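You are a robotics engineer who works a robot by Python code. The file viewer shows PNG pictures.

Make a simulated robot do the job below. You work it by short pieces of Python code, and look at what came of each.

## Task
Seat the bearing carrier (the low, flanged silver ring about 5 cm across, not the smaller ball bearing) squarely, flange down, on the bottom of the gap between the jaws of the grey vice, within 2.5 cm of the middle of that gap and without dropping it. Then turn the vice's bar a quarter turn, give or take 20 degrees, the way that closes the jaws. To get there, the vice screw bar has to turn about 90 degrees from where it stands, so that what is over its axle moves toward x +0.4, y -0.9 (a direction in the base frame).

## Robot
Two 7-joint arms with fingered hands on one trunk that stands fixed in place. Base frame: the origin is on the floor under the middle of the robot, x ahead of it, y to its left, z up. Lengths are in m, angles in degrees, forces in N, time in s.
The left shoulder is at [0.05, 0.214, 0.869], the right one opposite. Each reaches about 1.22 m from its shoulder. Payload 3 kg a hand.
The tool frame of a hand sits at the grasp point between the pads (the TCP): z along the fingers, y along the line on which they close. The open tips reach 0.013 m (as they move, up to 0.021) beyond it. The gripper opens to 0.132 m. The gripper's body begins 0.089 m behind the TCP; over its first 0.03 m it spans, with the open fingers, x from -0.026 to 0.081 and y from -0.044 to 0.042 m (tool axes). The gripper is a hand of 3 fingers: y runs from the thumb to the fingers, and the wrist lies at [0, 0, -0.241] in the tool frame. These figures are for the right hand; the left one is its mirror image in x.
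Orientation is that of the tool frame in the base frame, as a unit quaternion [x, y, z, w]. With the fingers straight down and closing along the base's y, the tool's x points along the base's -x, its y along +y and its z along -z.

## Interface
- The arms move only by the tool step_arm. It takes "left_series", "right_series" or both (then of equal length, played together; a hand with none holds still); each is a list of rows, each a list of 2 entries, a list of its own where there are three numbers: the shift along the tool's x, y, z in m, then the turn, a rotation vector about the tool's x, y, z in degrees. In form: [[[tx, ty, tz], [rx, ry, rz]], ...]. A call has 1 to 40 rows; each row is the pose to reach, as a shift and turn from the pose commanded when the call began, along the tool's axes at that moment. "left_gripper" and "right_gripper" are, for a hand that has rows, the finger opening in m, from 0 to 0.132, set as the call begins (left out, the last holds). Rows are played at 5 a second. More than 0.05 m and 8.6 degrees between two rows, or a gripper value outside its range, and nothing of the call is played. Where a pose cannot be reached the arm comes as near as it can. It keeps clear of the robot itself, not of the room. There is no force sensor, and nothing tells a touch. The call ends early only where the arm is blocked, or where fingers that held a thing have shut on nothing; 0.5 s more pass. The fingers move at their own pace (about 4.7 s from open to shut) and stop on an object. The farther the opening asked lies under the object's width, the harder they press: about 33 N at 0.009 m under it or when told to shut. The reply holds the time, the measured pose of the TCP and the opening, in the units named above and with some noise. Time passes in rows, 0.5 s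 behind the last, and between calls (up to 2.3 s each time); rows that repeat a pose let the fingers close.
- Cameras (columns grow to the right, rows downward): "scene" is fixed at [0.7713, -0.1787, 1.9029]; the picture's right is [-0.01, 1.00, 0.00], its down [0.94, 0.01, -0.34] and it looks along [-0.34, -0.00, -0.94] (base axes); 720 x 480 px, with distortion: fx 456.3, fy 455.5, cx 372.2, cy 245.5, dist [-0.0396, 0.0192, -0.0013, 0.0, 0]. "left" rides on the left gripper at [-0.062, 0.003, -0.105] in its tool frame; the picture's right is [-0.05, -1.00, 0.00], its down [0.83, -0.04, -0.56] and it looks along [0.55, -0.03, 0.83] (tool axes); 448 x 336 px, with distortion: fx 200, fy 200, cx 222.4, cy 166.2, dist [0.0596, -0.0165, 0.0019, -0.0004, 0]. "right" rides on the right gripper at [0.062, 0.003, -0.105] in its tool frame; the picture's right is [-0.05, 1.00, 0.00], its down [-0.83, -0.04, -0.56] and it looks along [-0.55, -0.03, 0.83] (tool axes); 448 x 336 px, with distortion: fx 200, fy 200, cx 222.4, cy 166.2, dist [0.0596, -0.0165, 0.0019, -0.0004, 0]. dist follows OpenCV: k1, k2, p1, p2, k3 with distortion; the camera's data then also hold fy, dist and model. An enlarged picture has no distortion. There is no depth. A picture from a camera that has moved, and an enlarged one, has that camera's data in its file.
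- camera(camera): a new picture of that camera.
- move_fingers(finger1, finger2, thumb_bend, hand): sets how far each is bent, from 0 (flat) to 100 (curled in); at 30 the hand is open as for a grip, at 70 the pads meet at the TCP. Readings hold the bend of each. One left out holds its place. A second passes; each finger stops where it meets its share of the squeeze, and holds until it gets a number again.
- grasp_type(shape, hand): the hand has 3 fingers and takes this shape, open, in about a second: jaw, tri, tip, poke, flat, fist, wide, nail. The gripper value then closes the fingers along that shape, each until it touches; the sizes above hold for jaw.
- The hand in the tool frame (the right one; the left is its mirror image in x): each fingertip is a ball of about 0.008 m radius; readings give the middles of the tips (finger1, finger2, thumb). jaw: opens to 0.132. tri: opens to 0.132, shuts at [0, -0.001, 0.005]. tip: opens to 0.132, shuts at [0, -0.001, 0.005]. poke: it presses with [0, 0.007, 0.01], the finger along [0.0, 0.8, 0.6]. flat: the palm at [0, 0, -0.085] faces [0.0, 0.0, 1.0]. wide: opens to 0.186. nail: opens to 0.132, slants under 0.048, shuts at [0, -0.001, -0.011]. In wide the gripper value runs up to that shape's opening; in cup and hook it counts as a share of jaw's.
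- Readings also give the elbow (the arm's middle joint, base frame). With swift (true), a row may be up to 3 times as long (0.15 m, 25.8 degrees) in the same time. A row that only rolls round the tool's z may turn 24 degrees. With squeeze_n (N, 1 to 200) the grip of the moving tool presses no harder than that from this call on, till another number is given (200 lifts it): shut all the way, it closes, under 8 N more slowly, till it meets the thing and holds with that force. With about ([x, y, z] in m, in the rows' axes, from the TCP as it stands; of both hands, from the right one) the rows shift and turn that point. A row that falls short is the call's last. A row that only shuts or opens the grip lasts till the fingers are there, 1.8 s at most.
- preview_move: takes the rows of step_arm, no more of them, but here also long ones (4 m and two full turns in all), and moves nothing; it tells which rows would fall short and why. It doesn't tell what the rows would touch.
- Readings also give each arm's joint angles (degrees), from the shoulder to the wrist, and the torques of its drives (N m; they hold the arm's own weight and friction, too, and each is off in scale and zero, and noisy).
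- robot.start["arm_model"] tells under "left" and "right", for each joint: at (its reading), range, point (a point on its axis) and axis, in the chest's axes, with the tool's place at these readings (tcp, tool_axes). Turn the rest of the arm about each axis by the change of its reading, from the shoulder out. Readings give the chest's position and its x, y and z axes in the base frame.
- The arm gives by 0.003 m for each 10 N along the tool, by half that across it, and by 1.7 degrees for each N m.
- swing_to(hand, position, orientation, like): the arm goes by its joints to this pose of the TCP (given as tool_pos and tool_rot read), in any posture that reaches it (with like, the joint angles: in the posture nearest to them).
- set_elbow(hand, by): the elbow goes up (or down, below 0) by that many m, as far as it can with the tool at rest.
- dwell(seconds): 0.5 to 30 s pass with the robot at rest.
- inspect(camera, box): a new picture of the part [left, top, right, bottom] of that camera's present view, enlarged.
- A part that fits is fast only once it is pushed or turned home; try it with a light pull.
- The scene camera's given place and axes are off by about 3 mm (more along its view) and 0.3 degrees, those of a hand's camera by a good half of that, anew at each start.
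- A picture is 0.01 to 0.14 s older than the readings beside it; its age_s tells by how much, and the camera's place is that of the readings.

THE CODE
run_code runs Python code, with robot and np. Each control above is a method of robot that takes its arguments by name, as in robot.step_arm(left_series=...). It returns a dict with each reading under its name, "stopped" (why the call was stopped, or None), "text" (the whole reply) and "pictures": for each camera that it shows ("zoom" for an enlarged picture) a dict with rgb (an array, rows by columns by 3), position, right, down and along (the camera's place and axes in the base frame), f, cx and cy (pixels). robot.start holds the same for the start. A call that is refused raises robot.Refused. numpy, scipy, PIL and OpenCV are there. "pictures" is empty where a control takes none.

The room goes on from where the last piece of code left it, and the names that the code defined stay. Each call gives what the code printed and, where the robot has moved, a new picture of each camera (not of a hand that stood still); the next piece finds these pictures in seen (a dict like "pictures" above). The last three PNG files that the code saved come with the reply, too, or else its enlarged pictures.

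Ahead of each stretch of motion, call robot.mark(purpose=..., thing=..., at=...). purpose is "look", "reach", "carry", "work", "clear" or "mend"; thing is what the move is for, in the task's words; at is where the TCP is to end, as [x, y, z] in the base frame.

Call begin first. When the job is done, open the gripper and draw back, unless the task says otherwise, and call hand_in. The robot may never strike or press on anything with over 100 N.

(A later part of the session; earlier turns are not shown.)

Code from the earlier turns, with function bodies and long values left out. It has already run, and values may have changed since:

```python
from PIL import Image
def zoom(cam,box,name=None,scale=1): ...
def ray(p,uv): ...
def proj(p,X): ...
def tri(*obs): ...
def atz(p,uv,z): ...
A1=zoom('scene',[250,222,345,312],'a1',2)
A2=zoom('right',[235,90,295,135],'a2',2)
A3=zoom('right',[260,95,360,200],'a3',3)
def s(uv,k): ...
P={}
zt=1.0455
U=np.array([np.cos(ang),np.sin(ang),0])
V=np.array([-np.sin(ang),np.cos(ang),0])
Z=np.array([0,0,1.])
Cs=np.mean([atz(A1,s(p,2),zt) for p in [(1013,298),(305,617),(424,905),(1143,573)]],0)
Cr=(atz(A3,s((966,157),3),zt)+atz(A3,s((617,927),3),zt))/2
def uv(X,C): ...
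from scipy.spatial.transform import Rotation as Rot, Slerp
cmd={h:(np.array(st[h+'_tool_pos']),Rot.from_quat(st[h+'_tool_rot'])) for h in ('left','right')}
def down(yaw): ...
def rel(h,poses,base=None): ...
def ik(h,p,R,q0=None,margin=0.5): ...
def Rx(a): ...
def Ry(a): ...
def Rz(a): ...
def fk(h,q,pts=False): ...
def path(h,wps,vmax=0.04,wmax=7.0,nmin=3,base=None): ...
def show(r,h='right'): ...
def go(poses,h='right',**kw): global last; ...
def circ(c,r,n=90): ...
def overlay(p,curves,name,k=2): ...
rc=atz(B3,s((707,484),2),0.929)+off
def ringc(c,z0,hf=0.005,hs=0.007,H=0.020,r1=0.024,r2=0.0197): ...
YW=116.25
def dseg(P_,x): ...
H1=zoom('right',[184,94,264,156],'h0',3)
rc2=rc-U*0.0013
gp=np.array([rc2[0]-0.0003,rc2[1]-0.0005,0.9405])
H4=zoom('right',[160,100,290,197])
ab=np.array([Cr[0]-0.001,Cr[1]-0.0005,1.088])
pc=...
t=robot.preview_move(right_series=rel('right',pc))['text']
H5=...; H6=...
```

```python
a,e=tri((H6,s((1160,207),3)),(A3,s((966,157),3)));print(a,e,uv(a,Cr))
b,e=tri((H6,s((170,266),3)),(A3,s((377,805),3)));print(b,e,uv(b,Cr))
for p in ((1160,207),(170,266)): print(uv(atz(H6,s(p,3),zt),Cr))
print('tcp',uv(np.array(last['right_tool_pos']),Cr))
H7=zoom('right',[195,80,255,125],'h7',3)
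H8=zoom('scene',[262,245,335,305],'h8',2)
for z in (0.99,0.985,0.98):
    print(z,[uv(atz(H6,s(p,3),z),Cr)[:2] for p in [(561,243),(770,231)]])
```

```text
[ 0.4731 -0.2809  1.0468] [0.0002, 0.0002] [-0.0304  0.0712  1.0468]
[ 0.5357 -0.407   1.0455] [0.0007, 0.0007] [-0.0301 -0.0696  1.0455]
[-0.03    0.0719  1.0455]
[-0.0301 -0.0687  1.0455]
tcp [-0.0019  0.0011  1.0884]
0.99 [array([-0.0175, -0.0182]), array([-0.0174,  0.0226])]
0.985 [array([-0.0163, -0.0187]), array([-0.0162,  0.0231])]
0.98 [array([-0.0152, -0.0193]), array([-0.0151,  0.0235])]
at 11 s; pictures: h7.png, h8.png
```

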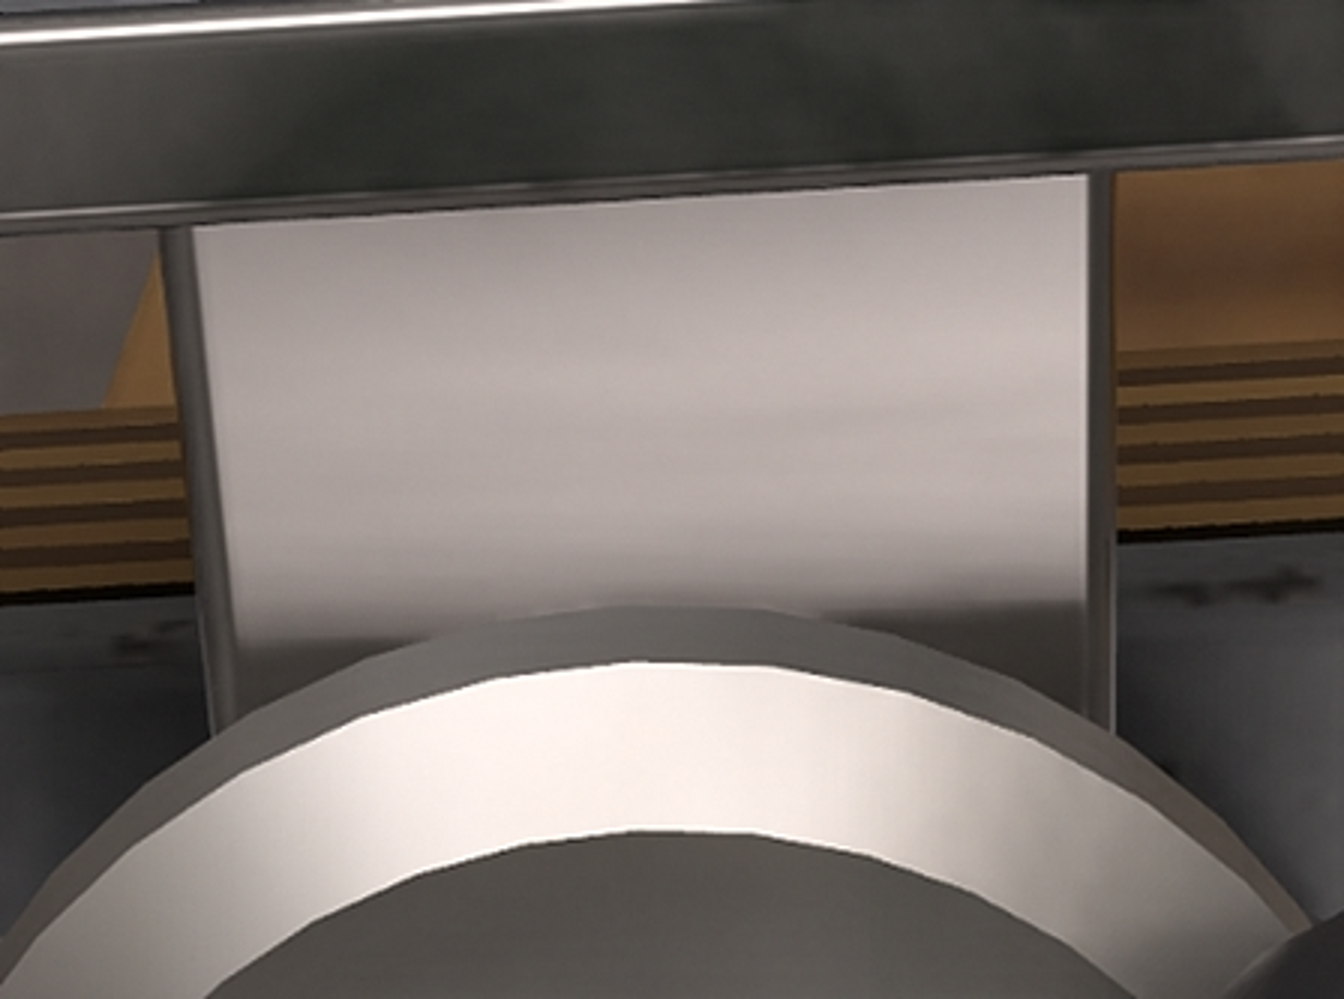

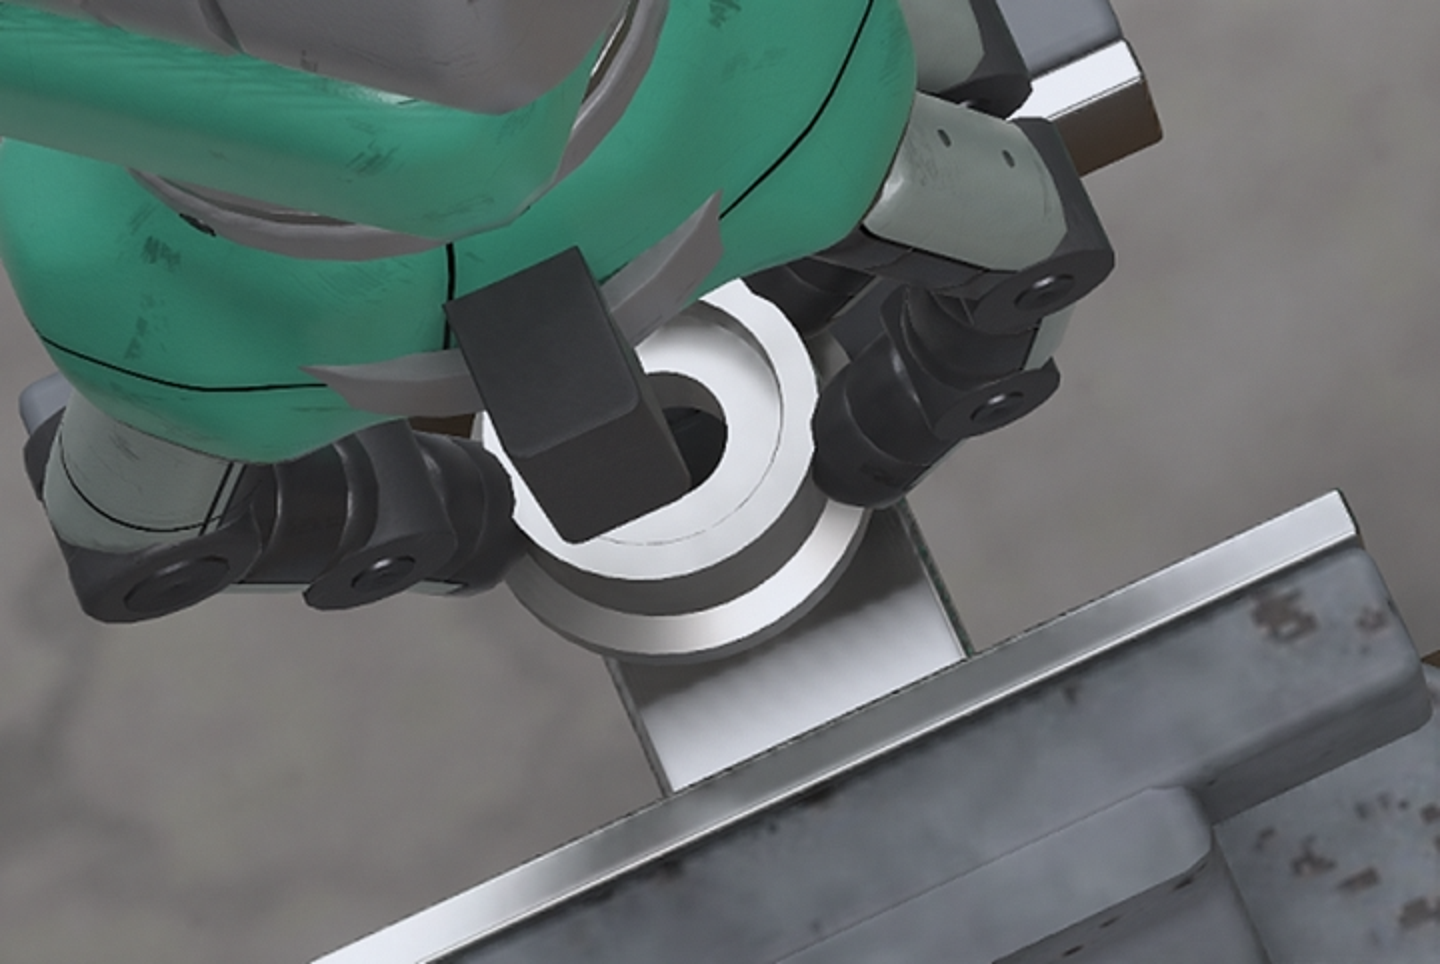

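```python
for z in (0.986,0.984,0.982,0.98):
    w=lambda c,k,a,b:round(float((atz(c,s(b,k),z)-atz(c,s(a,k),z))@V),5)
    print(z,'flat',w(H7,3,(193,227),(1086,175)),w(H8,2,(671,790),(962,657)),'outer',w(H7,3,(159,229),(1113,173)),w(H8,2,(662,795),(974,653)))
C=Cr+V*0.0012
seat=lambda z:np.array([C[0],C[1],z])
robot.mark(purpose='carry',thing='bearing carrier',at=seat(1.001).tolist())
go(path('right',[(seat(1.07),down(YW+0.2)),(seat(1.008),down(YW+0.2))],vmax=0.012))
print('tcp',uv(np.array(last['right_tool_pos']),Cr))
H9=zoom('right',[160,100,290,197],'h9',2)
H10=zoom('scene',[262,245,335,305],'h10',2)
```

```text
0.986 flat 0.03967 0.04068 outer 0.04238 0.04358
0.984 flat 0.04005 0.04077 outer 0.04279 0.04368
0.982 flat 0.04043 0.04086 outer 0.0432 0.04377
0.98 flat 0.04081 0.04095 outer 0.0436 0.04387
t 13.6 stopped None
  tool_pos [0.5315, -0.3308, 1.0105]
  tool_rot [-0.228, 0.974, -0.001, 0.003]
  finger_gap 0.03
  bend [61.0, 61.0, 61.0]
  fingertips [[0.0117, 0.0231, 0.005], [-0.0126, 0.0228, 0.005], [0.0005, -0.0233, 0.0037]]
  joint angles [14.3, 5.4, -0.6, 23.3, 1.3, 23.4, -130.7]
  joint torques [-0.43, -14.17, -0.02, -5.81, -0.08, -0.1, -0.01]
  err mm [ 0.1 -0.5  2.5] deg [-0.03 -0.36 -0.1 ]
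tcp [-0.0001  0.0007  1.0105]
at 14 s; pictures: scene, right, h9.png, h10.png
```

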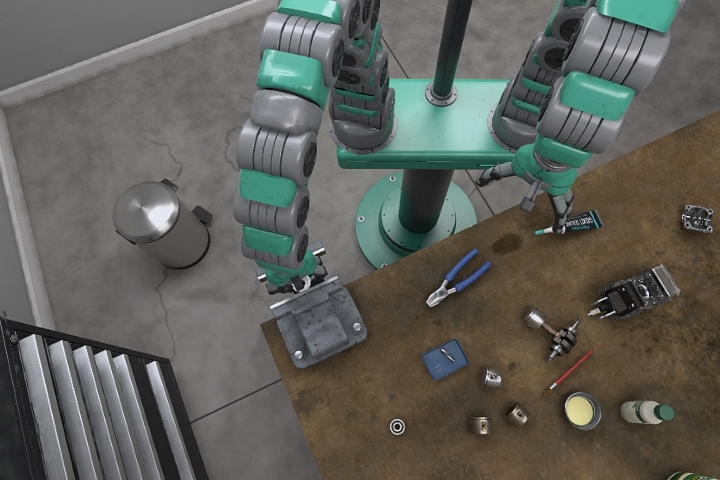

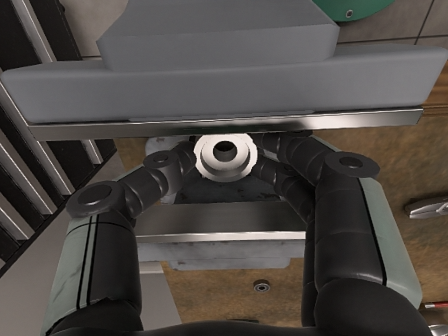

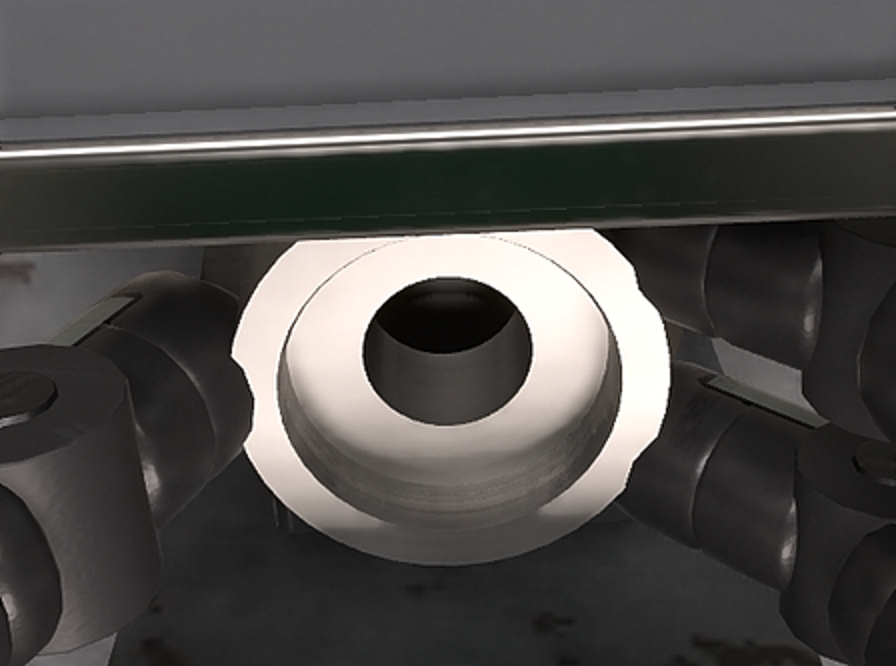

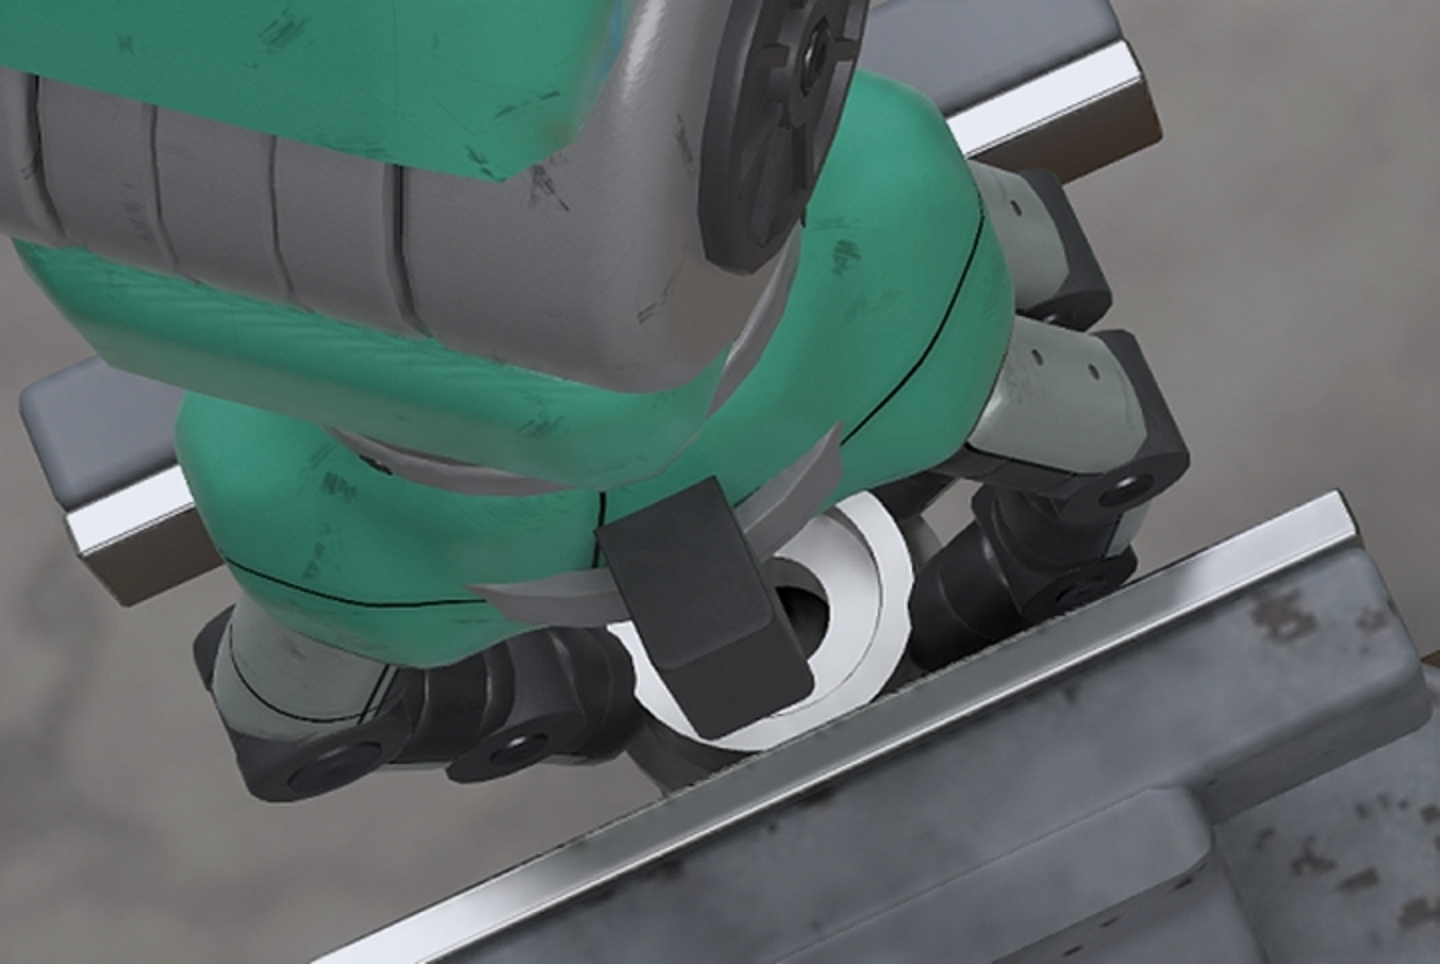

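```python
r=robot.camera(camera='right');print(r['text'][:900])
H11=zoom('right',[190,155,265,195])
im=(255*(H11['rgb']/255.)**0.5).astype(np.uint8);im=np.clip((im.astype(float)-50)*2.2,0,255).astype(np.uint8)
Image.fromarray(im).resize((1344,999),Image.BICUBIC).save('h11.png')
Image.fromarray(np.dstack([H5['rgb'][...,0],H9['rgb'][...,1],H9['rgb'][...,2]])).resize((896,666),Image.BICUBIC).save('h12.png')
```

```text
taken
at 14 s; pictures: h11.png, h12.png
```

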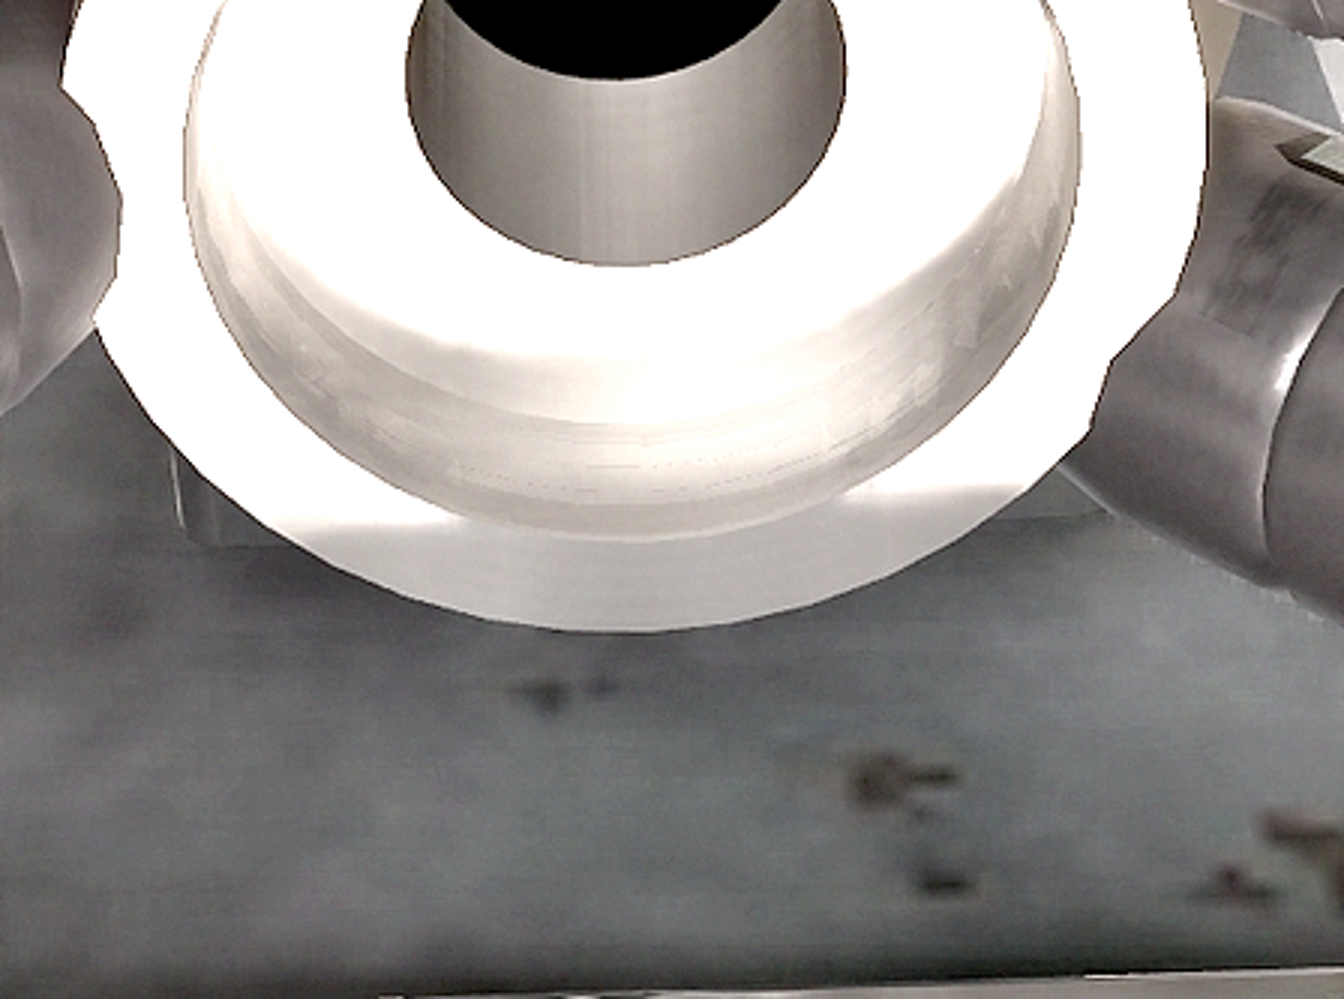

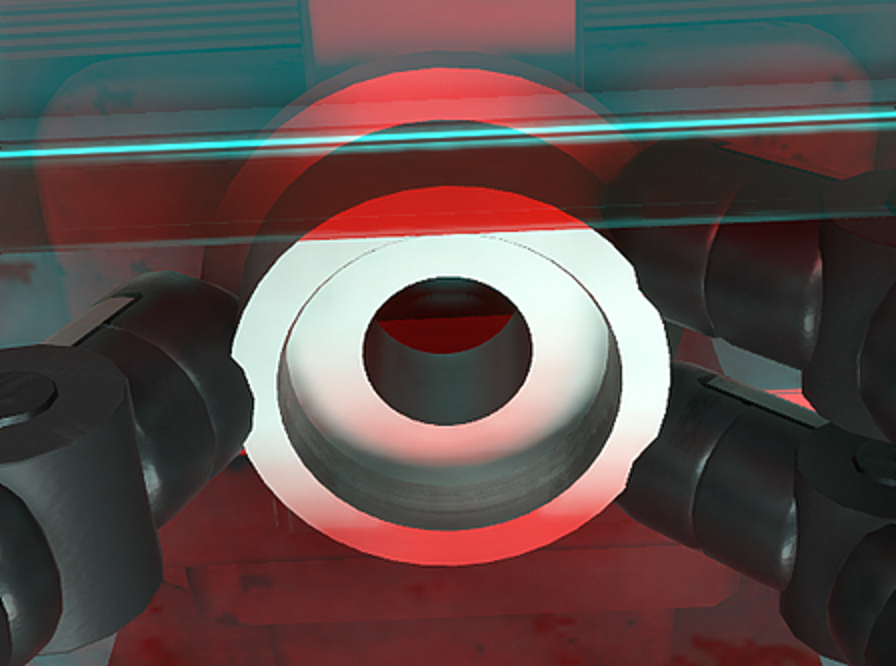

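```python
print(H11['position'],H9['position'])
for z in (0.992,0.988,0.984,0.982,0.98):
    a,b,c=[uv(atz(H11,s(p,3),z),Cr) for p in [(182,535),(216,546),(1112,513)]]
    print(z,a[:2],b[:2],c[:2],round(c[1]-a[1],4),'H7',uv(atz(H7,s((159,229),3),z),Cr)[1].round(4),uv(atz(H7,s((193,227),3),z),Cr)[1].round(4))
print('plate',[uv(atz(H6,s(p,3),zt),Cr) for p in ((1170,158),(162,215))])
```

```text
[ 0.4743 -0.3559  1.1148] [ 0.4743 -0.3559  1.1148]
0.992 [ 0.029  -0.0183] [ 0.0296 -0.0169] [0.0297 0.0213] 0.0397 H7 -0.0184 -0.017
0.988 [ 0.032 -0.019] [ 0.0326 -0.0176] [0.0327 0.0219] 0.041 H7 -0.0189 -0.0174
0.984 [ 0.0349 -0.0198] [ 0.0356 -0.0183] [0.0357 0.0225] 0.0423 H7 -0.0193 -0.0178
0.982 [ 0.0364 -0.0201] [ 0.0371 -0.0186] [0.0372 0.0228] 0.0429 H7 -0.0196 -0.018
0.98 [ 0.0379 -0.0205] [ 0.0386 -0.0189] [0.0387 0.0231] 0.0436 H7 -0.0198 -0.0182
plate [array([-0.0363,  0.0719,  1.0455]), array([-0.037 , -0.0675,  1.0455])]
at 14 s; pictures: none, as the robot has not moved
```

```python
go([(seat(z),down(YW+0.2)) for z in (1.005,1.002,0.9995,0.9975,0.996)])
print('tcp',uv(np.array(last['right_tool_pos']),Cr))
H13=zoom('right',[160,100,290,197],'h13',2)
Image.fromarray(np.dstack([H9['rgb'][...,0],H13['rgb'][...,1],H13['rgb'][...,2]])).resize((896,666),Image.BICUBIC).save('h12.png')
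```

```text
t 14.9 stopped None
  tool_pos [0.5324, -0.33, 1.001]
  tool_rot [-0.228, 0.974, 0.002, 0.001]
  finger_gap 0.0307
  bend [61.0, 61.0, 61.0]
  fingertips [[0.0117, 0.0231, 0.005], [-0.0126, 0.0228, 0.005], [0.0005, -0.0233, 0.0037]]
  joint angles [14.2, 5.6, -0.5, 23.6, 1.2, 22.9, -130.7]
  joint torques [0.24, 2.01, -0.58, 6.8, -0.62, -0.75, -0.02]
  err mm [1.  0.3 5. ] deg [ 0.25 -0.06 -0.1 ]
tcp [0.001 0.001 1.001]
at 15 s; pictures: scene, right, h13.png, h12.png
```

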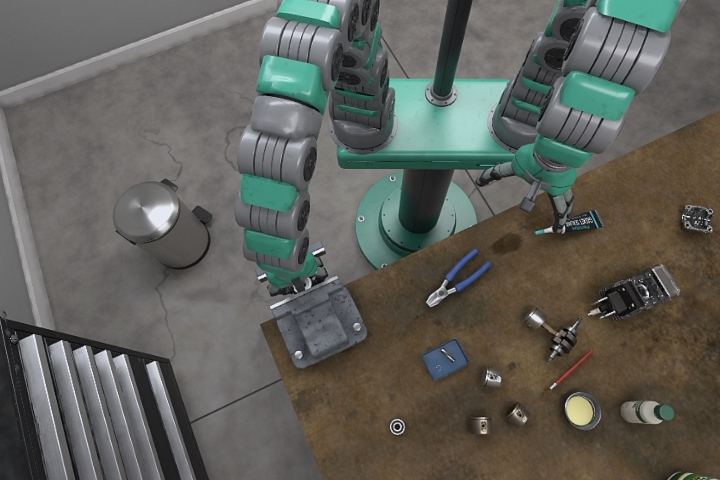

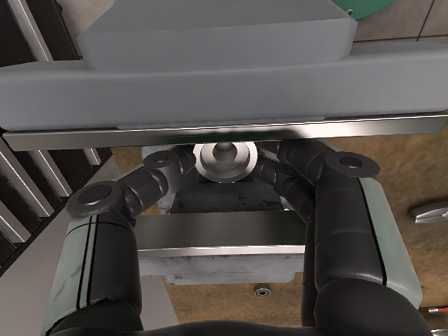

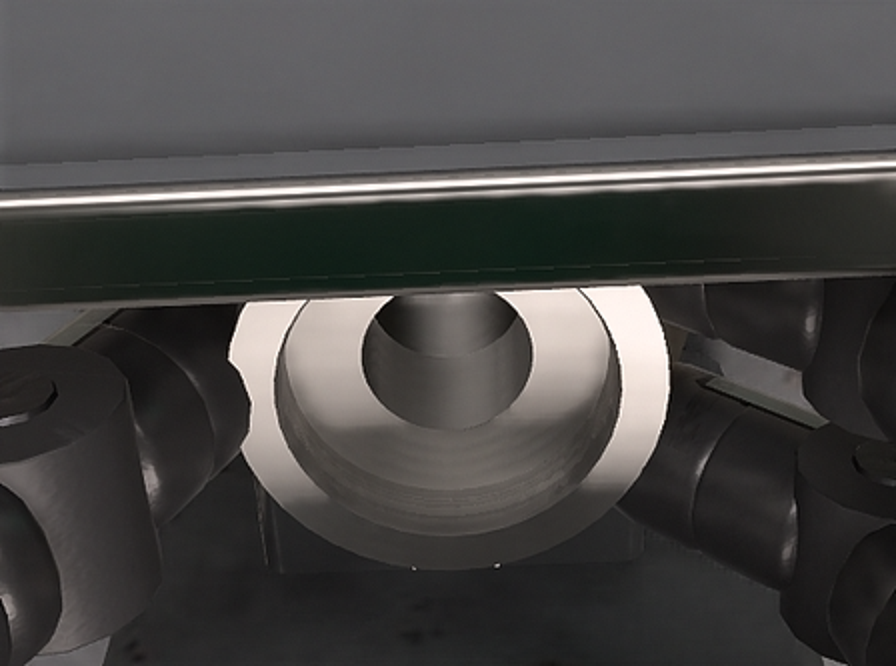

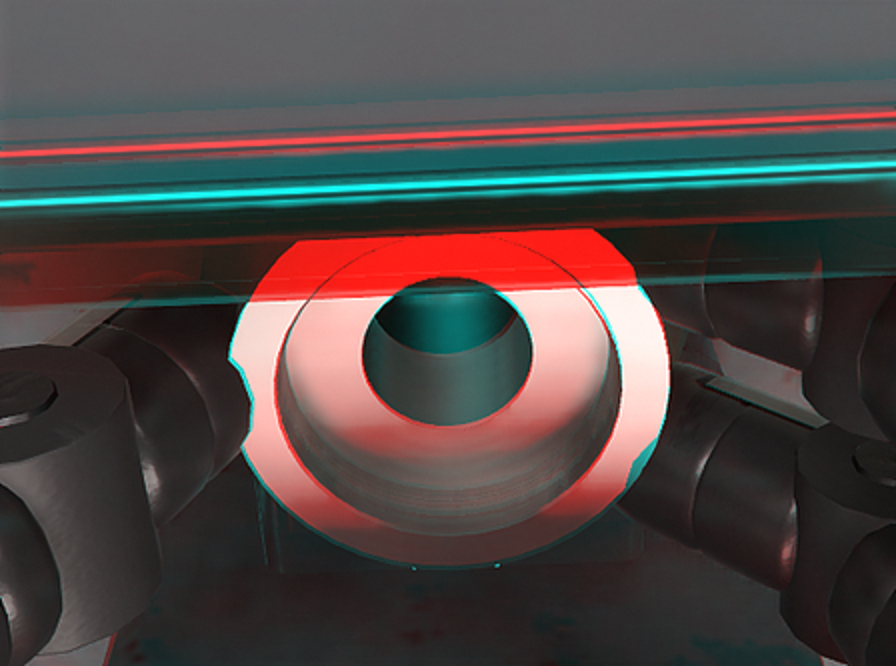

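```python
robot.mark(purpose='clear',thing='bearing carrier',at=seat(1.085).tolist())
go([(seat(1.0005),down(YW+0.2))]*3,right_gripper=0.056)
if last['right_finger_gap']>0.045:
    go(path('right',[(seat(1.085),down(YW+0.2))],vmax=0.02))
    J1=zoom('right',[170,70,280,152],'j1',3)
```

```text
t 16.0 stopped None
  tool_pos [0.5324, -0.33, 1.001]
  tool_rot [-0.228, 0.974, -0.001, 0.001]
  finger_gap 0.0508
  bend [55.0, 55.0, 54.0]
  fingertips [[0.0125, 0.0327, 0.005], [-0.0121, 0.0328, 0.0055], [0.0006, -0.0354, 0.0046]]
  joint angles [14.1, 5.6, -0.6, 23.6, 1.1, 22.9, -130.6]
  joint torques [-0.49, -13.64, -0.1, -4.68, -0.02, -0.04, 0.0]
  err mm [1.  0.3 0.5] deg [-0.09 -0.14 -0.1 ]
t 17.8 stopped None
  tool_pos [0.5319, -0.3322, 1.0857]
  tool_rot [-0.228, 0.974, -0.002, 0.002]
  finger_gap 0.0555
  bend [53.0, 53.0, 53.0]
  fingertips [[0.0129, 0.036, 0.0055], [-0.0117, 0.0366, 0.0052], [0.0003, -0.0364, 0.0041]]
  joint angles [13.7, 4.9, 0.0, 20.2, -0.1, 28.1, -130.1]
  joint torques [-0.58, -13.36, -0.23, -4.46, -0.03, -0.01, 0.03]
  err mm [ 0.5 -1.9  0.7] deg [-0.17 -0.28 -0.1 ]
at 18 s; pictures: scene, right, j1.png
```

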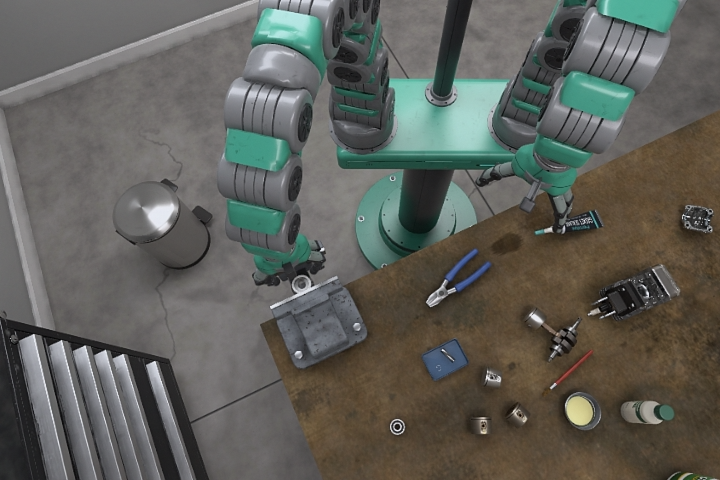

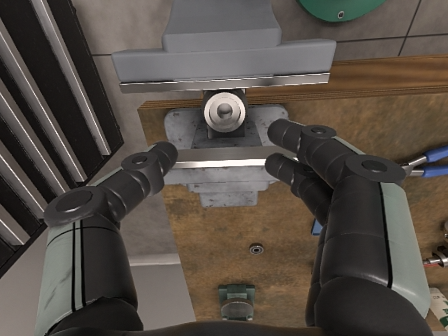

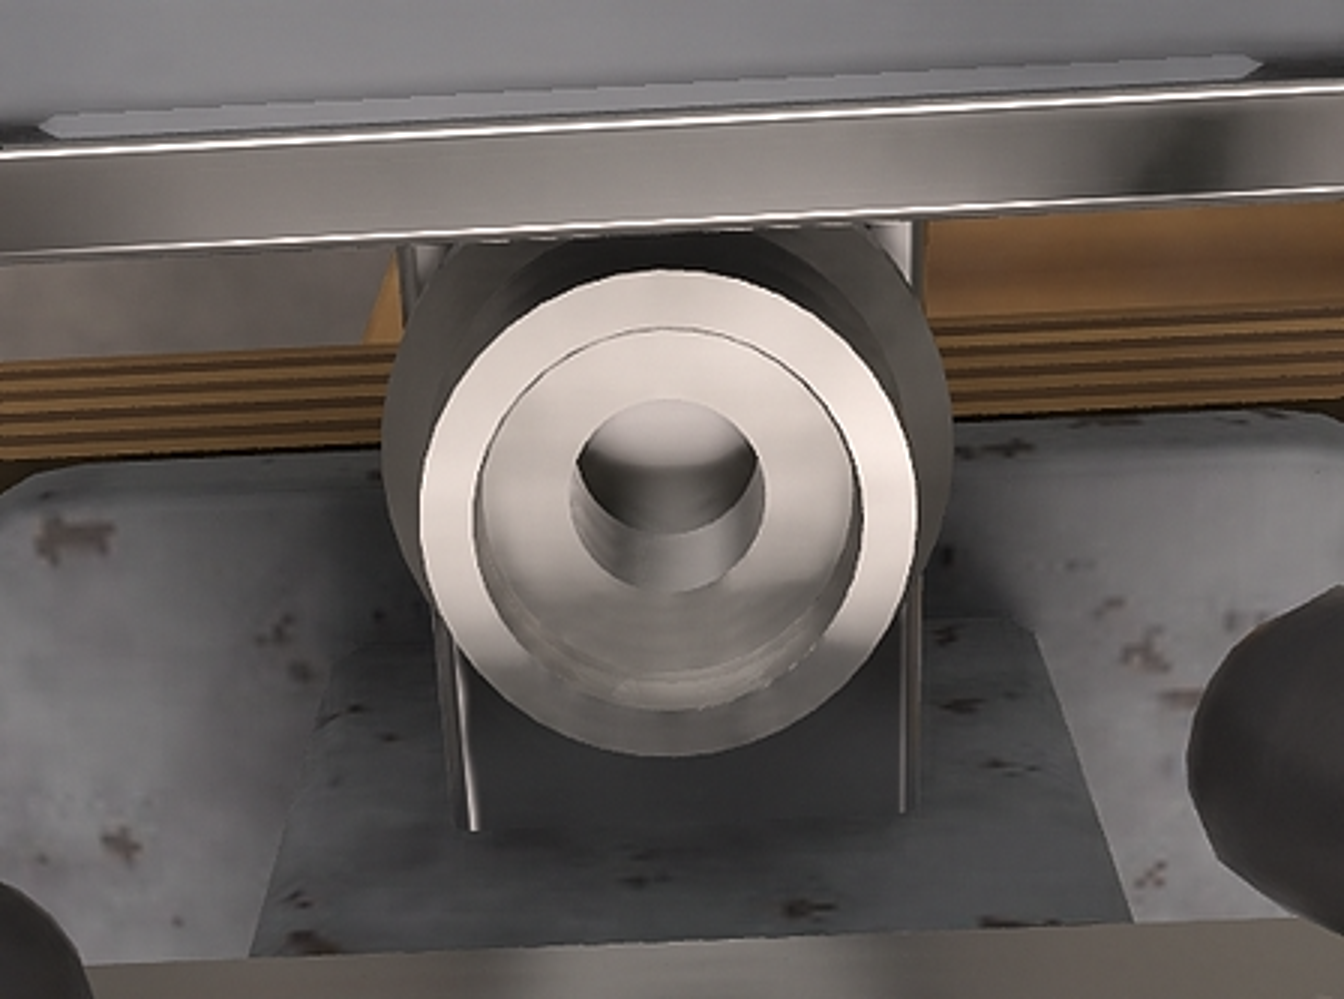

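```python
print('ring centre',uv(atz(J1,s((668,520),3),1.003),Cr))
def atu(p,px,u,C0):
    o,d=ray(p,px);return o+d*(u-(o-C0)@U)/(d@U)
for u in (-0.101,-0.103,-0.105):
    print(u,[uv(atu(A2,s(p,2),u,Cr),Cr)[1:] for p in ((706,201),(425,295),(166,386))],[uv(atu(A1,s(p,2),u,Cs),Cs)[1:] for p in ((710,71),(614,226))])
dk=np.linalg.norm(P['knob']-A1['position']);print('knob d',62/2/A1['f']*dk,'bar d',48/2/A1['f']*dk)
AX=Cr+U*-0.103+V*0.001;AX[2]=0.9675
def barpose(th,r=0.074,beta=15,hand=None,dy=0.0):
    hand=th if hand is None else hand
    b=V*np.sin(np.radians(th))+Z*np.cos(np.radians(th))
    R=Rot.from_rotvec(-U*np.radians(hand))*Rot.from_rotvec(-V*np.radians(beta))*down(YW)
    return AX+b*r-R.apply([0,dy,0.0045]),R
print(barpose(30)[1].apply([0,0,1])@U,barpose(30)[1].apply([0,0,1])@V)
for beta in (0,15,30):
  for h0,h1 in ((30,-60),(15,-45)):
    arc=[barpose(t,beta=beta,hand=h) for t,h in zip(np.linspace(30,-60,13),np.linspace(h0,h1,13))]
    ap=path('right',[barpose(30,0.12,beta,h0),arc[0]])
    print(beta,h0,h1,len(ap),robot.preview_move(right_series=rel('right',ap+arc))['text'].split('\n')[0])
    q=last['right_joint angles']
    for i,(p,R) in enumerate(ap+arc):
        q,e1,e2=ik('right',p,R,q)
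        if i in (len(ap),len(ap)+12):print('   ',q.round(0),round(e1,1))
```

```text
ring centre [0.0024 0.0033 1.003 ]
-0.101 [array([0.0374, 1.027 ]), array([0.0055, 0.9715]), array([-0.0385,  0.8969])] [array([0.0374, 1.0354]), array([0.0078, 0.984 ])]
-0.103 [array([0.038 , 1.0319]), array([0.0065, 0.9773]), array([-0.0367,  0.904 ])] [array([0.0375, 1.0309]), array([0.0077, 0.9792])]
-0.105 [array([0.0385, 1.0368]), array([0.0076, 0.9832]), array([-0.0349,  0.911 ])] [array([0.0375, 1.0263]), array([0.0076, 0.9744])]
knob d 0.012148266274260845 bar d 0.009405109373621299
0.25881904510252074 -0.48296291314453427
0 30 -60 8 right hand would fall short: row 19, 20, 21 (row 19: joint 6 at its end (1 is at the shoulder); short by 0.007 m and 5.0 degrees; no clear posture reaches the last pose from here; it does with the tool turned by [-27.0, -13.0, 0.0] degrees about the base axes)
    [  -1.   -3.   -9.   33.  -13.   15. -108.] 0.0
    [  37.   14.    6.   17.   17.   38. -153.] 43.3
0 15 -45 7 right hand would fall short: row 20 (row 20: joint 6 at its end (1 is at the shoulder); short by 0.01 m and 5.0 degrees; no clear posture reaches the last pose from here; it does with the tool turned by [-13.0, -7.0, 0.0] degrees about the base axes)
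    [  11.   -2.   -4.   31.   -6.   18. -124.] 0.0
    [  36.   14.    4.   15.   14.   38. -153.] 13.5
15 30 -60 8 right hand would fall short: row 21 (row 21: joint 6 at its end (1 is at the shoulder); short by 0.01 m and 8.0 degrees; no clear posture reaches the last pose from here; it does with the tool turned by [-14.0, -3.0, -2.0] degrees about the base axes)
    [  7.  -7.   2.  36. -42.  10. -95.] 1.5
    [  41.   15.    8.   17.   23.   38. -152.] 18.6
15 15 -45 7 every row is in reach
    [  19.   -5.    1.   34.   -1.   13. -137.] 0.0
    [  35.   13.   10.   16.   14.   37. -152.] 0.0
30 30 -60 10 right hand would fall short: row 8, 9, 10, 11, 12 (row 8: joint 4 at its end (1 is at the shoulder); short by 0.008 m and 5.0 degrees; another posture of the arm reaches the last pose)
    [  24.   -7.   -1.   36.   21.    7. -166.] 25.7
    [  43.   14.   12.   18.   26.   37. -152.] 0.0
30 15 -45 8 every row is in reach
    [  35.   -6.    8.   36.    8.    9. -160.] 0.0
    [  39.   11.   15.   20.   16.   33. -155.] 0.0
at 18 s; pictures: scene
```

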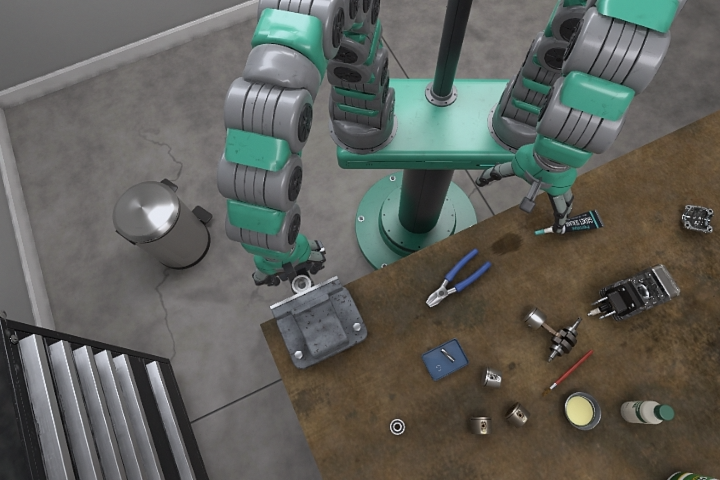

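```python
AX[2]=0.968
for b0,b1,h0,h1 in ((30,30,20,-58),(35,35,15,-55),(35,35,20,-58),(25,35,25,-60),(40,40,10,-55),(30,40,20,-60)):
    arc=[barpose(t,0.06,b,h) for t,h,b in zip(np.linspace(30,-63,14),np.linspace(h0,h1,14),np.linspace(b0,b1,14))]
    p,R=arc[0]
    ap=path('right',[(p-R.apply([0,0,0.055]),R),arc[0]])
    print(b0,b1,h0,h1,len(ap),robot.preview_move(right_series=rel('right',ap+arc))['text'].split('\n')[0])
    q=last['right_joint angles'];Q=[]
    for i,(p,R) in enumerate(ap+arc):
        q,e1,e2=ik('right',p,R,q)
        if i in (len(ap)-3,len(ap),len(ap)+3,len(ap)+13):print('   ',q.round(0),round(e1,1))
```

```text
30 30 20 -58 9 right hand would fall short: row 7, 8, 9, 10 (row 7: joint 4 at its end (1 is at the shoulder); short by 0.004 m and 1.0 degrees; another posture of the arm reaches the last pose)
    [  37.   -8.    4.   36.   20.   10. -171.] 4.1
    [  33.   -6.    4.   36.   21.    8. -171.] 10.1
    [  41.   -2.    7.   33.   18.   14. -169.] 0.0
    [  42.   14.   12.   19.   24.   36. -153.] 0.0
35 35 15 -55 9 right hand would fall short: row 8, 9, 10 (row 8: joint 4, 7 at its end (1 is at the shoulder); short by 0.03 m and 0.0 degrees; another posture of the arm reaches the last pose)
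    [  48.   -7.   12.   36.   10.   11. -171.] 2.1
    [  41.   -5.   11.   36.   12.    8. -171.] 8.6
    [  44.   -2.   13.   33.   12.   14. -168.] 0.0
    [  41.   12.   16.   20.   20.   33. -153.] 0.0
35 35 20 -58 10 right hand would fall short: row 8, 9, 10, 11, 12 (row 8: joint 4, 7 at its end (1 is at the shoulder); short by 0.015 m and 3.0 degrees; another posture of the arm reaches the last pose)
    [  44.   -8.   10.   36.   11.   10. -171.] 12.6
    [  39.   -6.    9.   36.   13.    8. -171.] 17.2
    [  44.   -2.   13.   34.   11.   13. -169.] 0.0
    [  41.   13.   17.   20.   20.   34. -152.] 0.0
25 35 25 -60 9 right hand would fall short: row 7, 8, 9, 10 (row 7: joint 4 at its end (1 is at the shoulder); short by 0.006 m and 1.0 degrees; another posture of the arm reaches the last pose)
    [  24.   -9.   -1.   36.   14.    9. -157.] 6.2
    [  23.   -6.   -0.   36.   14.    7. -156.] 11.8
    [  38.   -3.    6.   33.   16.   14. -166.] 0.0
    [  44.   13.   14.   20.   25.   35. -153.] 0.0
40 40 10 -55 10 right hand would fall short: row 9, 10, 11 (row 9: joint 4, 7 at its end (1 is at the shoulder); short by 0.02 m and 0.0 degrees; another posture of the arm reaches the last pose)
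    [  56.   -6.   18.   36.    3.   12. -171.] 1.0
    [  49.   -4.   17.   36.    5.    9. -171.] 7.4
    [  48.   -1.   18.   33.    6.   14. -167.] 0.0
    [  40.   12.   21.   21.   16.   32. -153.] 0.0
30 40 20 -60 9 right hand would fall short: row 7, 8, 9, 10 (row 7: joint 4 at its end (1 is at the shoulder); short by 0.004 m and 1.0 degrees; another posture of the arm reaches the last pose)
    [  37.   -8.    4.   36.   20.   10. -171.] 4.1
    [  33.   -6.    4.   36.   21.    8. -171.] 10.1
    [  42.   -2.    9.   33.   17.   14. -171.] 0.0
    [  45.   13.   16.   21.   25.   33. -154.] 0.0
at 18 s; pictures: scene
```

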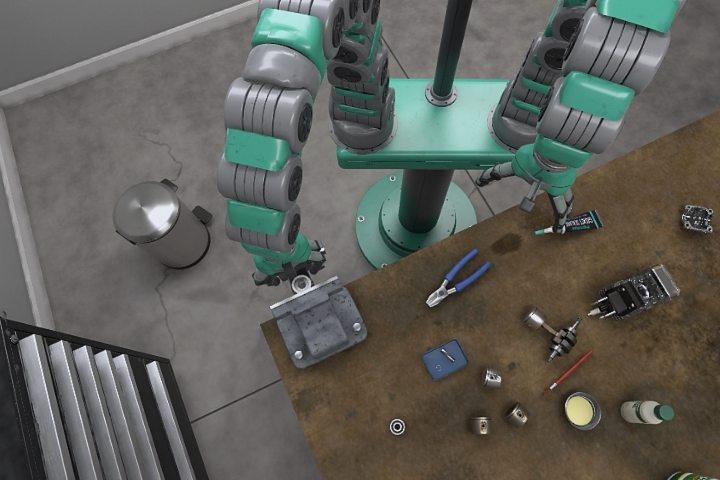

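```python
b0,b1,h0,h1=25,30,15,-55
def mkarc(t0,t1,n=16,dy=0.002):
    w=np.minimum(1,np.minimum(np.arange(1,n+1),np.arange(n,0,-1))/3);k=np.cumsum(w)/w.sum()
    out=[]
    for t in t0+(t1-t0)*k:
        f=(30-t)/90;out.append(barpose(t,0.06,b0+(b1-b0)*f,h0+(h1-h0)*f,dy))
    return out
g0=barpose(30,0.06,b0,h0,0.002);p,R=g0
preb=(p-R.apply([0,0,0.048]),R)
ap=path('right',[((seat(1.085)+preb[0])/2*[1,1,0]+[0,0,1.085],Slerp([0,1],Rot.concatenate([cmd['right'][1],R]))(0.5)),preb],vmax=0.03)
t=robot.preview_move(right_series=rel('right',ap+[g0]+mkarc(30,-65)))['text'];print(t)
if t.startswith('every row'):
    robot.mark(purpose='reach',thing="vice's bar",at=g0[0].tolist())
    go(ap)
    K1=zoom('right',[150,70,300,182],'k1',3)
    K2=zoom('scene',[250,222,345,312],'k2',1)
```

```text
every row is in reach
right fingertips at the last pose, as now bent (base frame): [[0.444, -0.408, 1.02], [0.468, -0.408, 1.026], [0.473, -0.443, 0.961]]
t 19.7 stopped None
  tool_pos [0.4035, -0.3497, 1.0673]
  tool_rot [-0.247, 0.936, -0.076, 0.24]
  finger_gap 0.0555
  bend [53.0, 53.0, 53.0]
  fingertips [[0.0129, 0.036, 0.0055], [-0.0117, 0.0366, 0.0052], [0.0003, -0.0364, 0.0041]]
  joint angles [31.3, -7.0, 9.5, 34.6, -9.1, 12.4, -142.1]
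  joint torques [0.25, -5.2, -0.81, -5.41, 0.02, -0.61, -0.07]
  err mm [ 2.2 -0.1  0.9] deg [-0.   -0.25 -0.03]
at 20 s; pictures: scene, right, k1.png, k2.png
```

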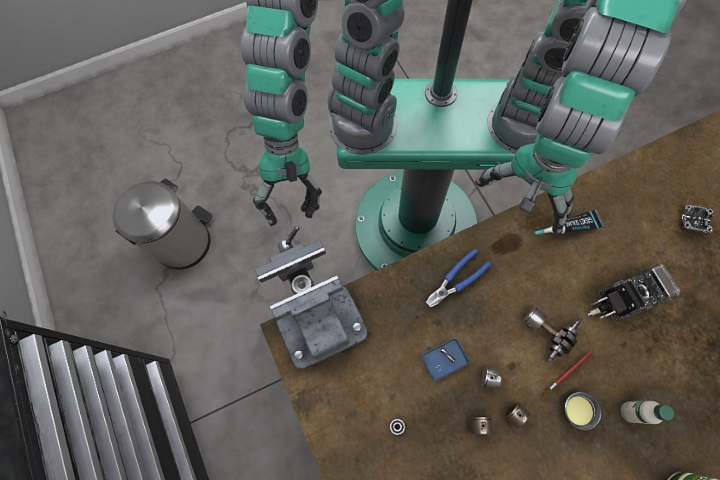

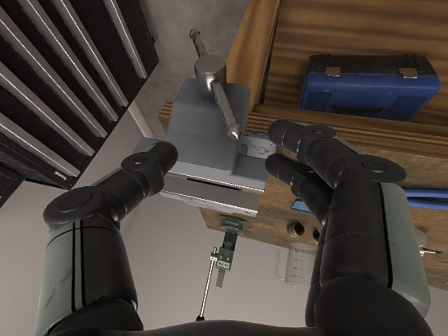

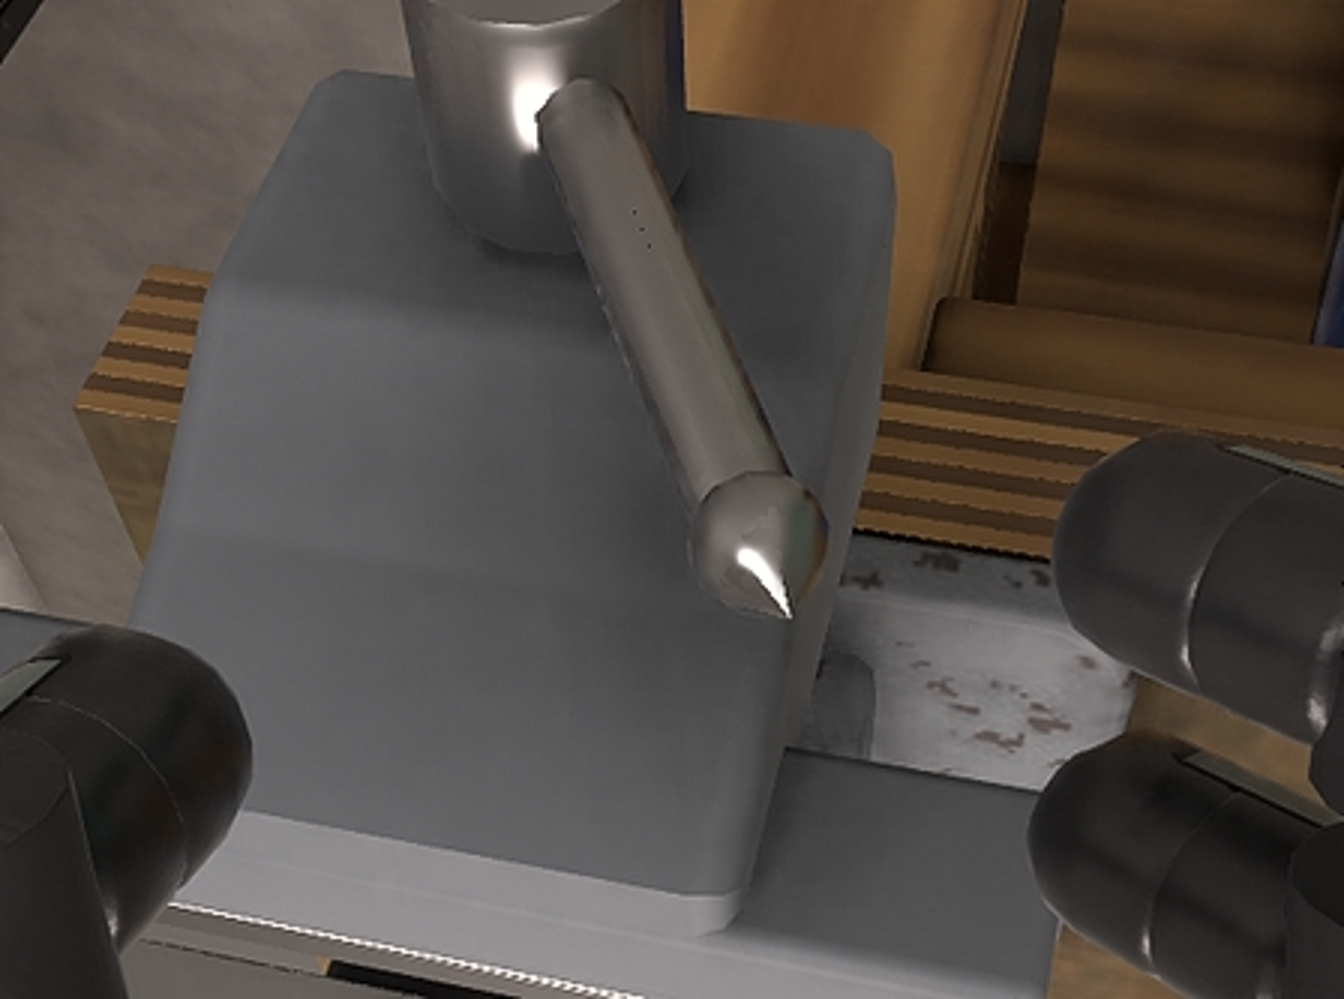

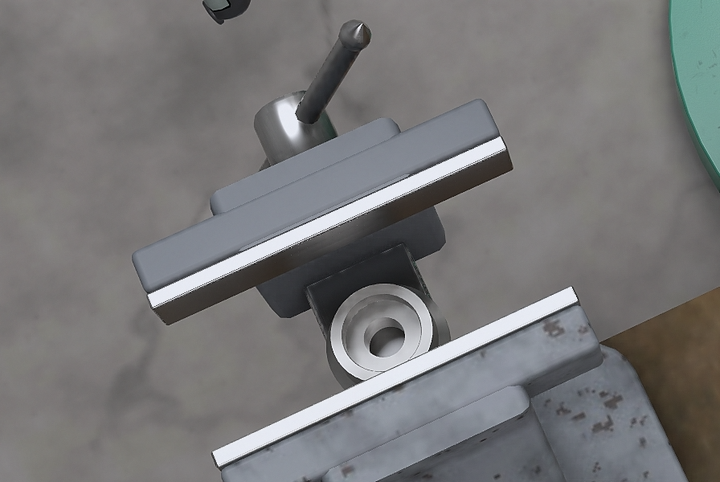

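```python
A1c=dict(A1);A1c['position']=A1['position']+(Cr+V*0.001-Cs)
X,e=tri((K1,s((759,543),3)),(A2,s((706,201),2)),(A1c,s((710,71),2)));print(uv(X,Cr),e)
K3=zoom('right',[140,20,300,145],'k3',3)
bar=np.array([AX+(V*np.sin(np.radians(30.3))+Z*np.cos(np.radians(30.3)))*r for r in np.linspace(-0.074,0.074,38)])
overlay(K3,[bar],'k3',3)
```

```text
[-0.1028  0.0384  1.0312] [0.0005, 0.0005, 0.0001]
at 20 s; pictures: k3.png
```

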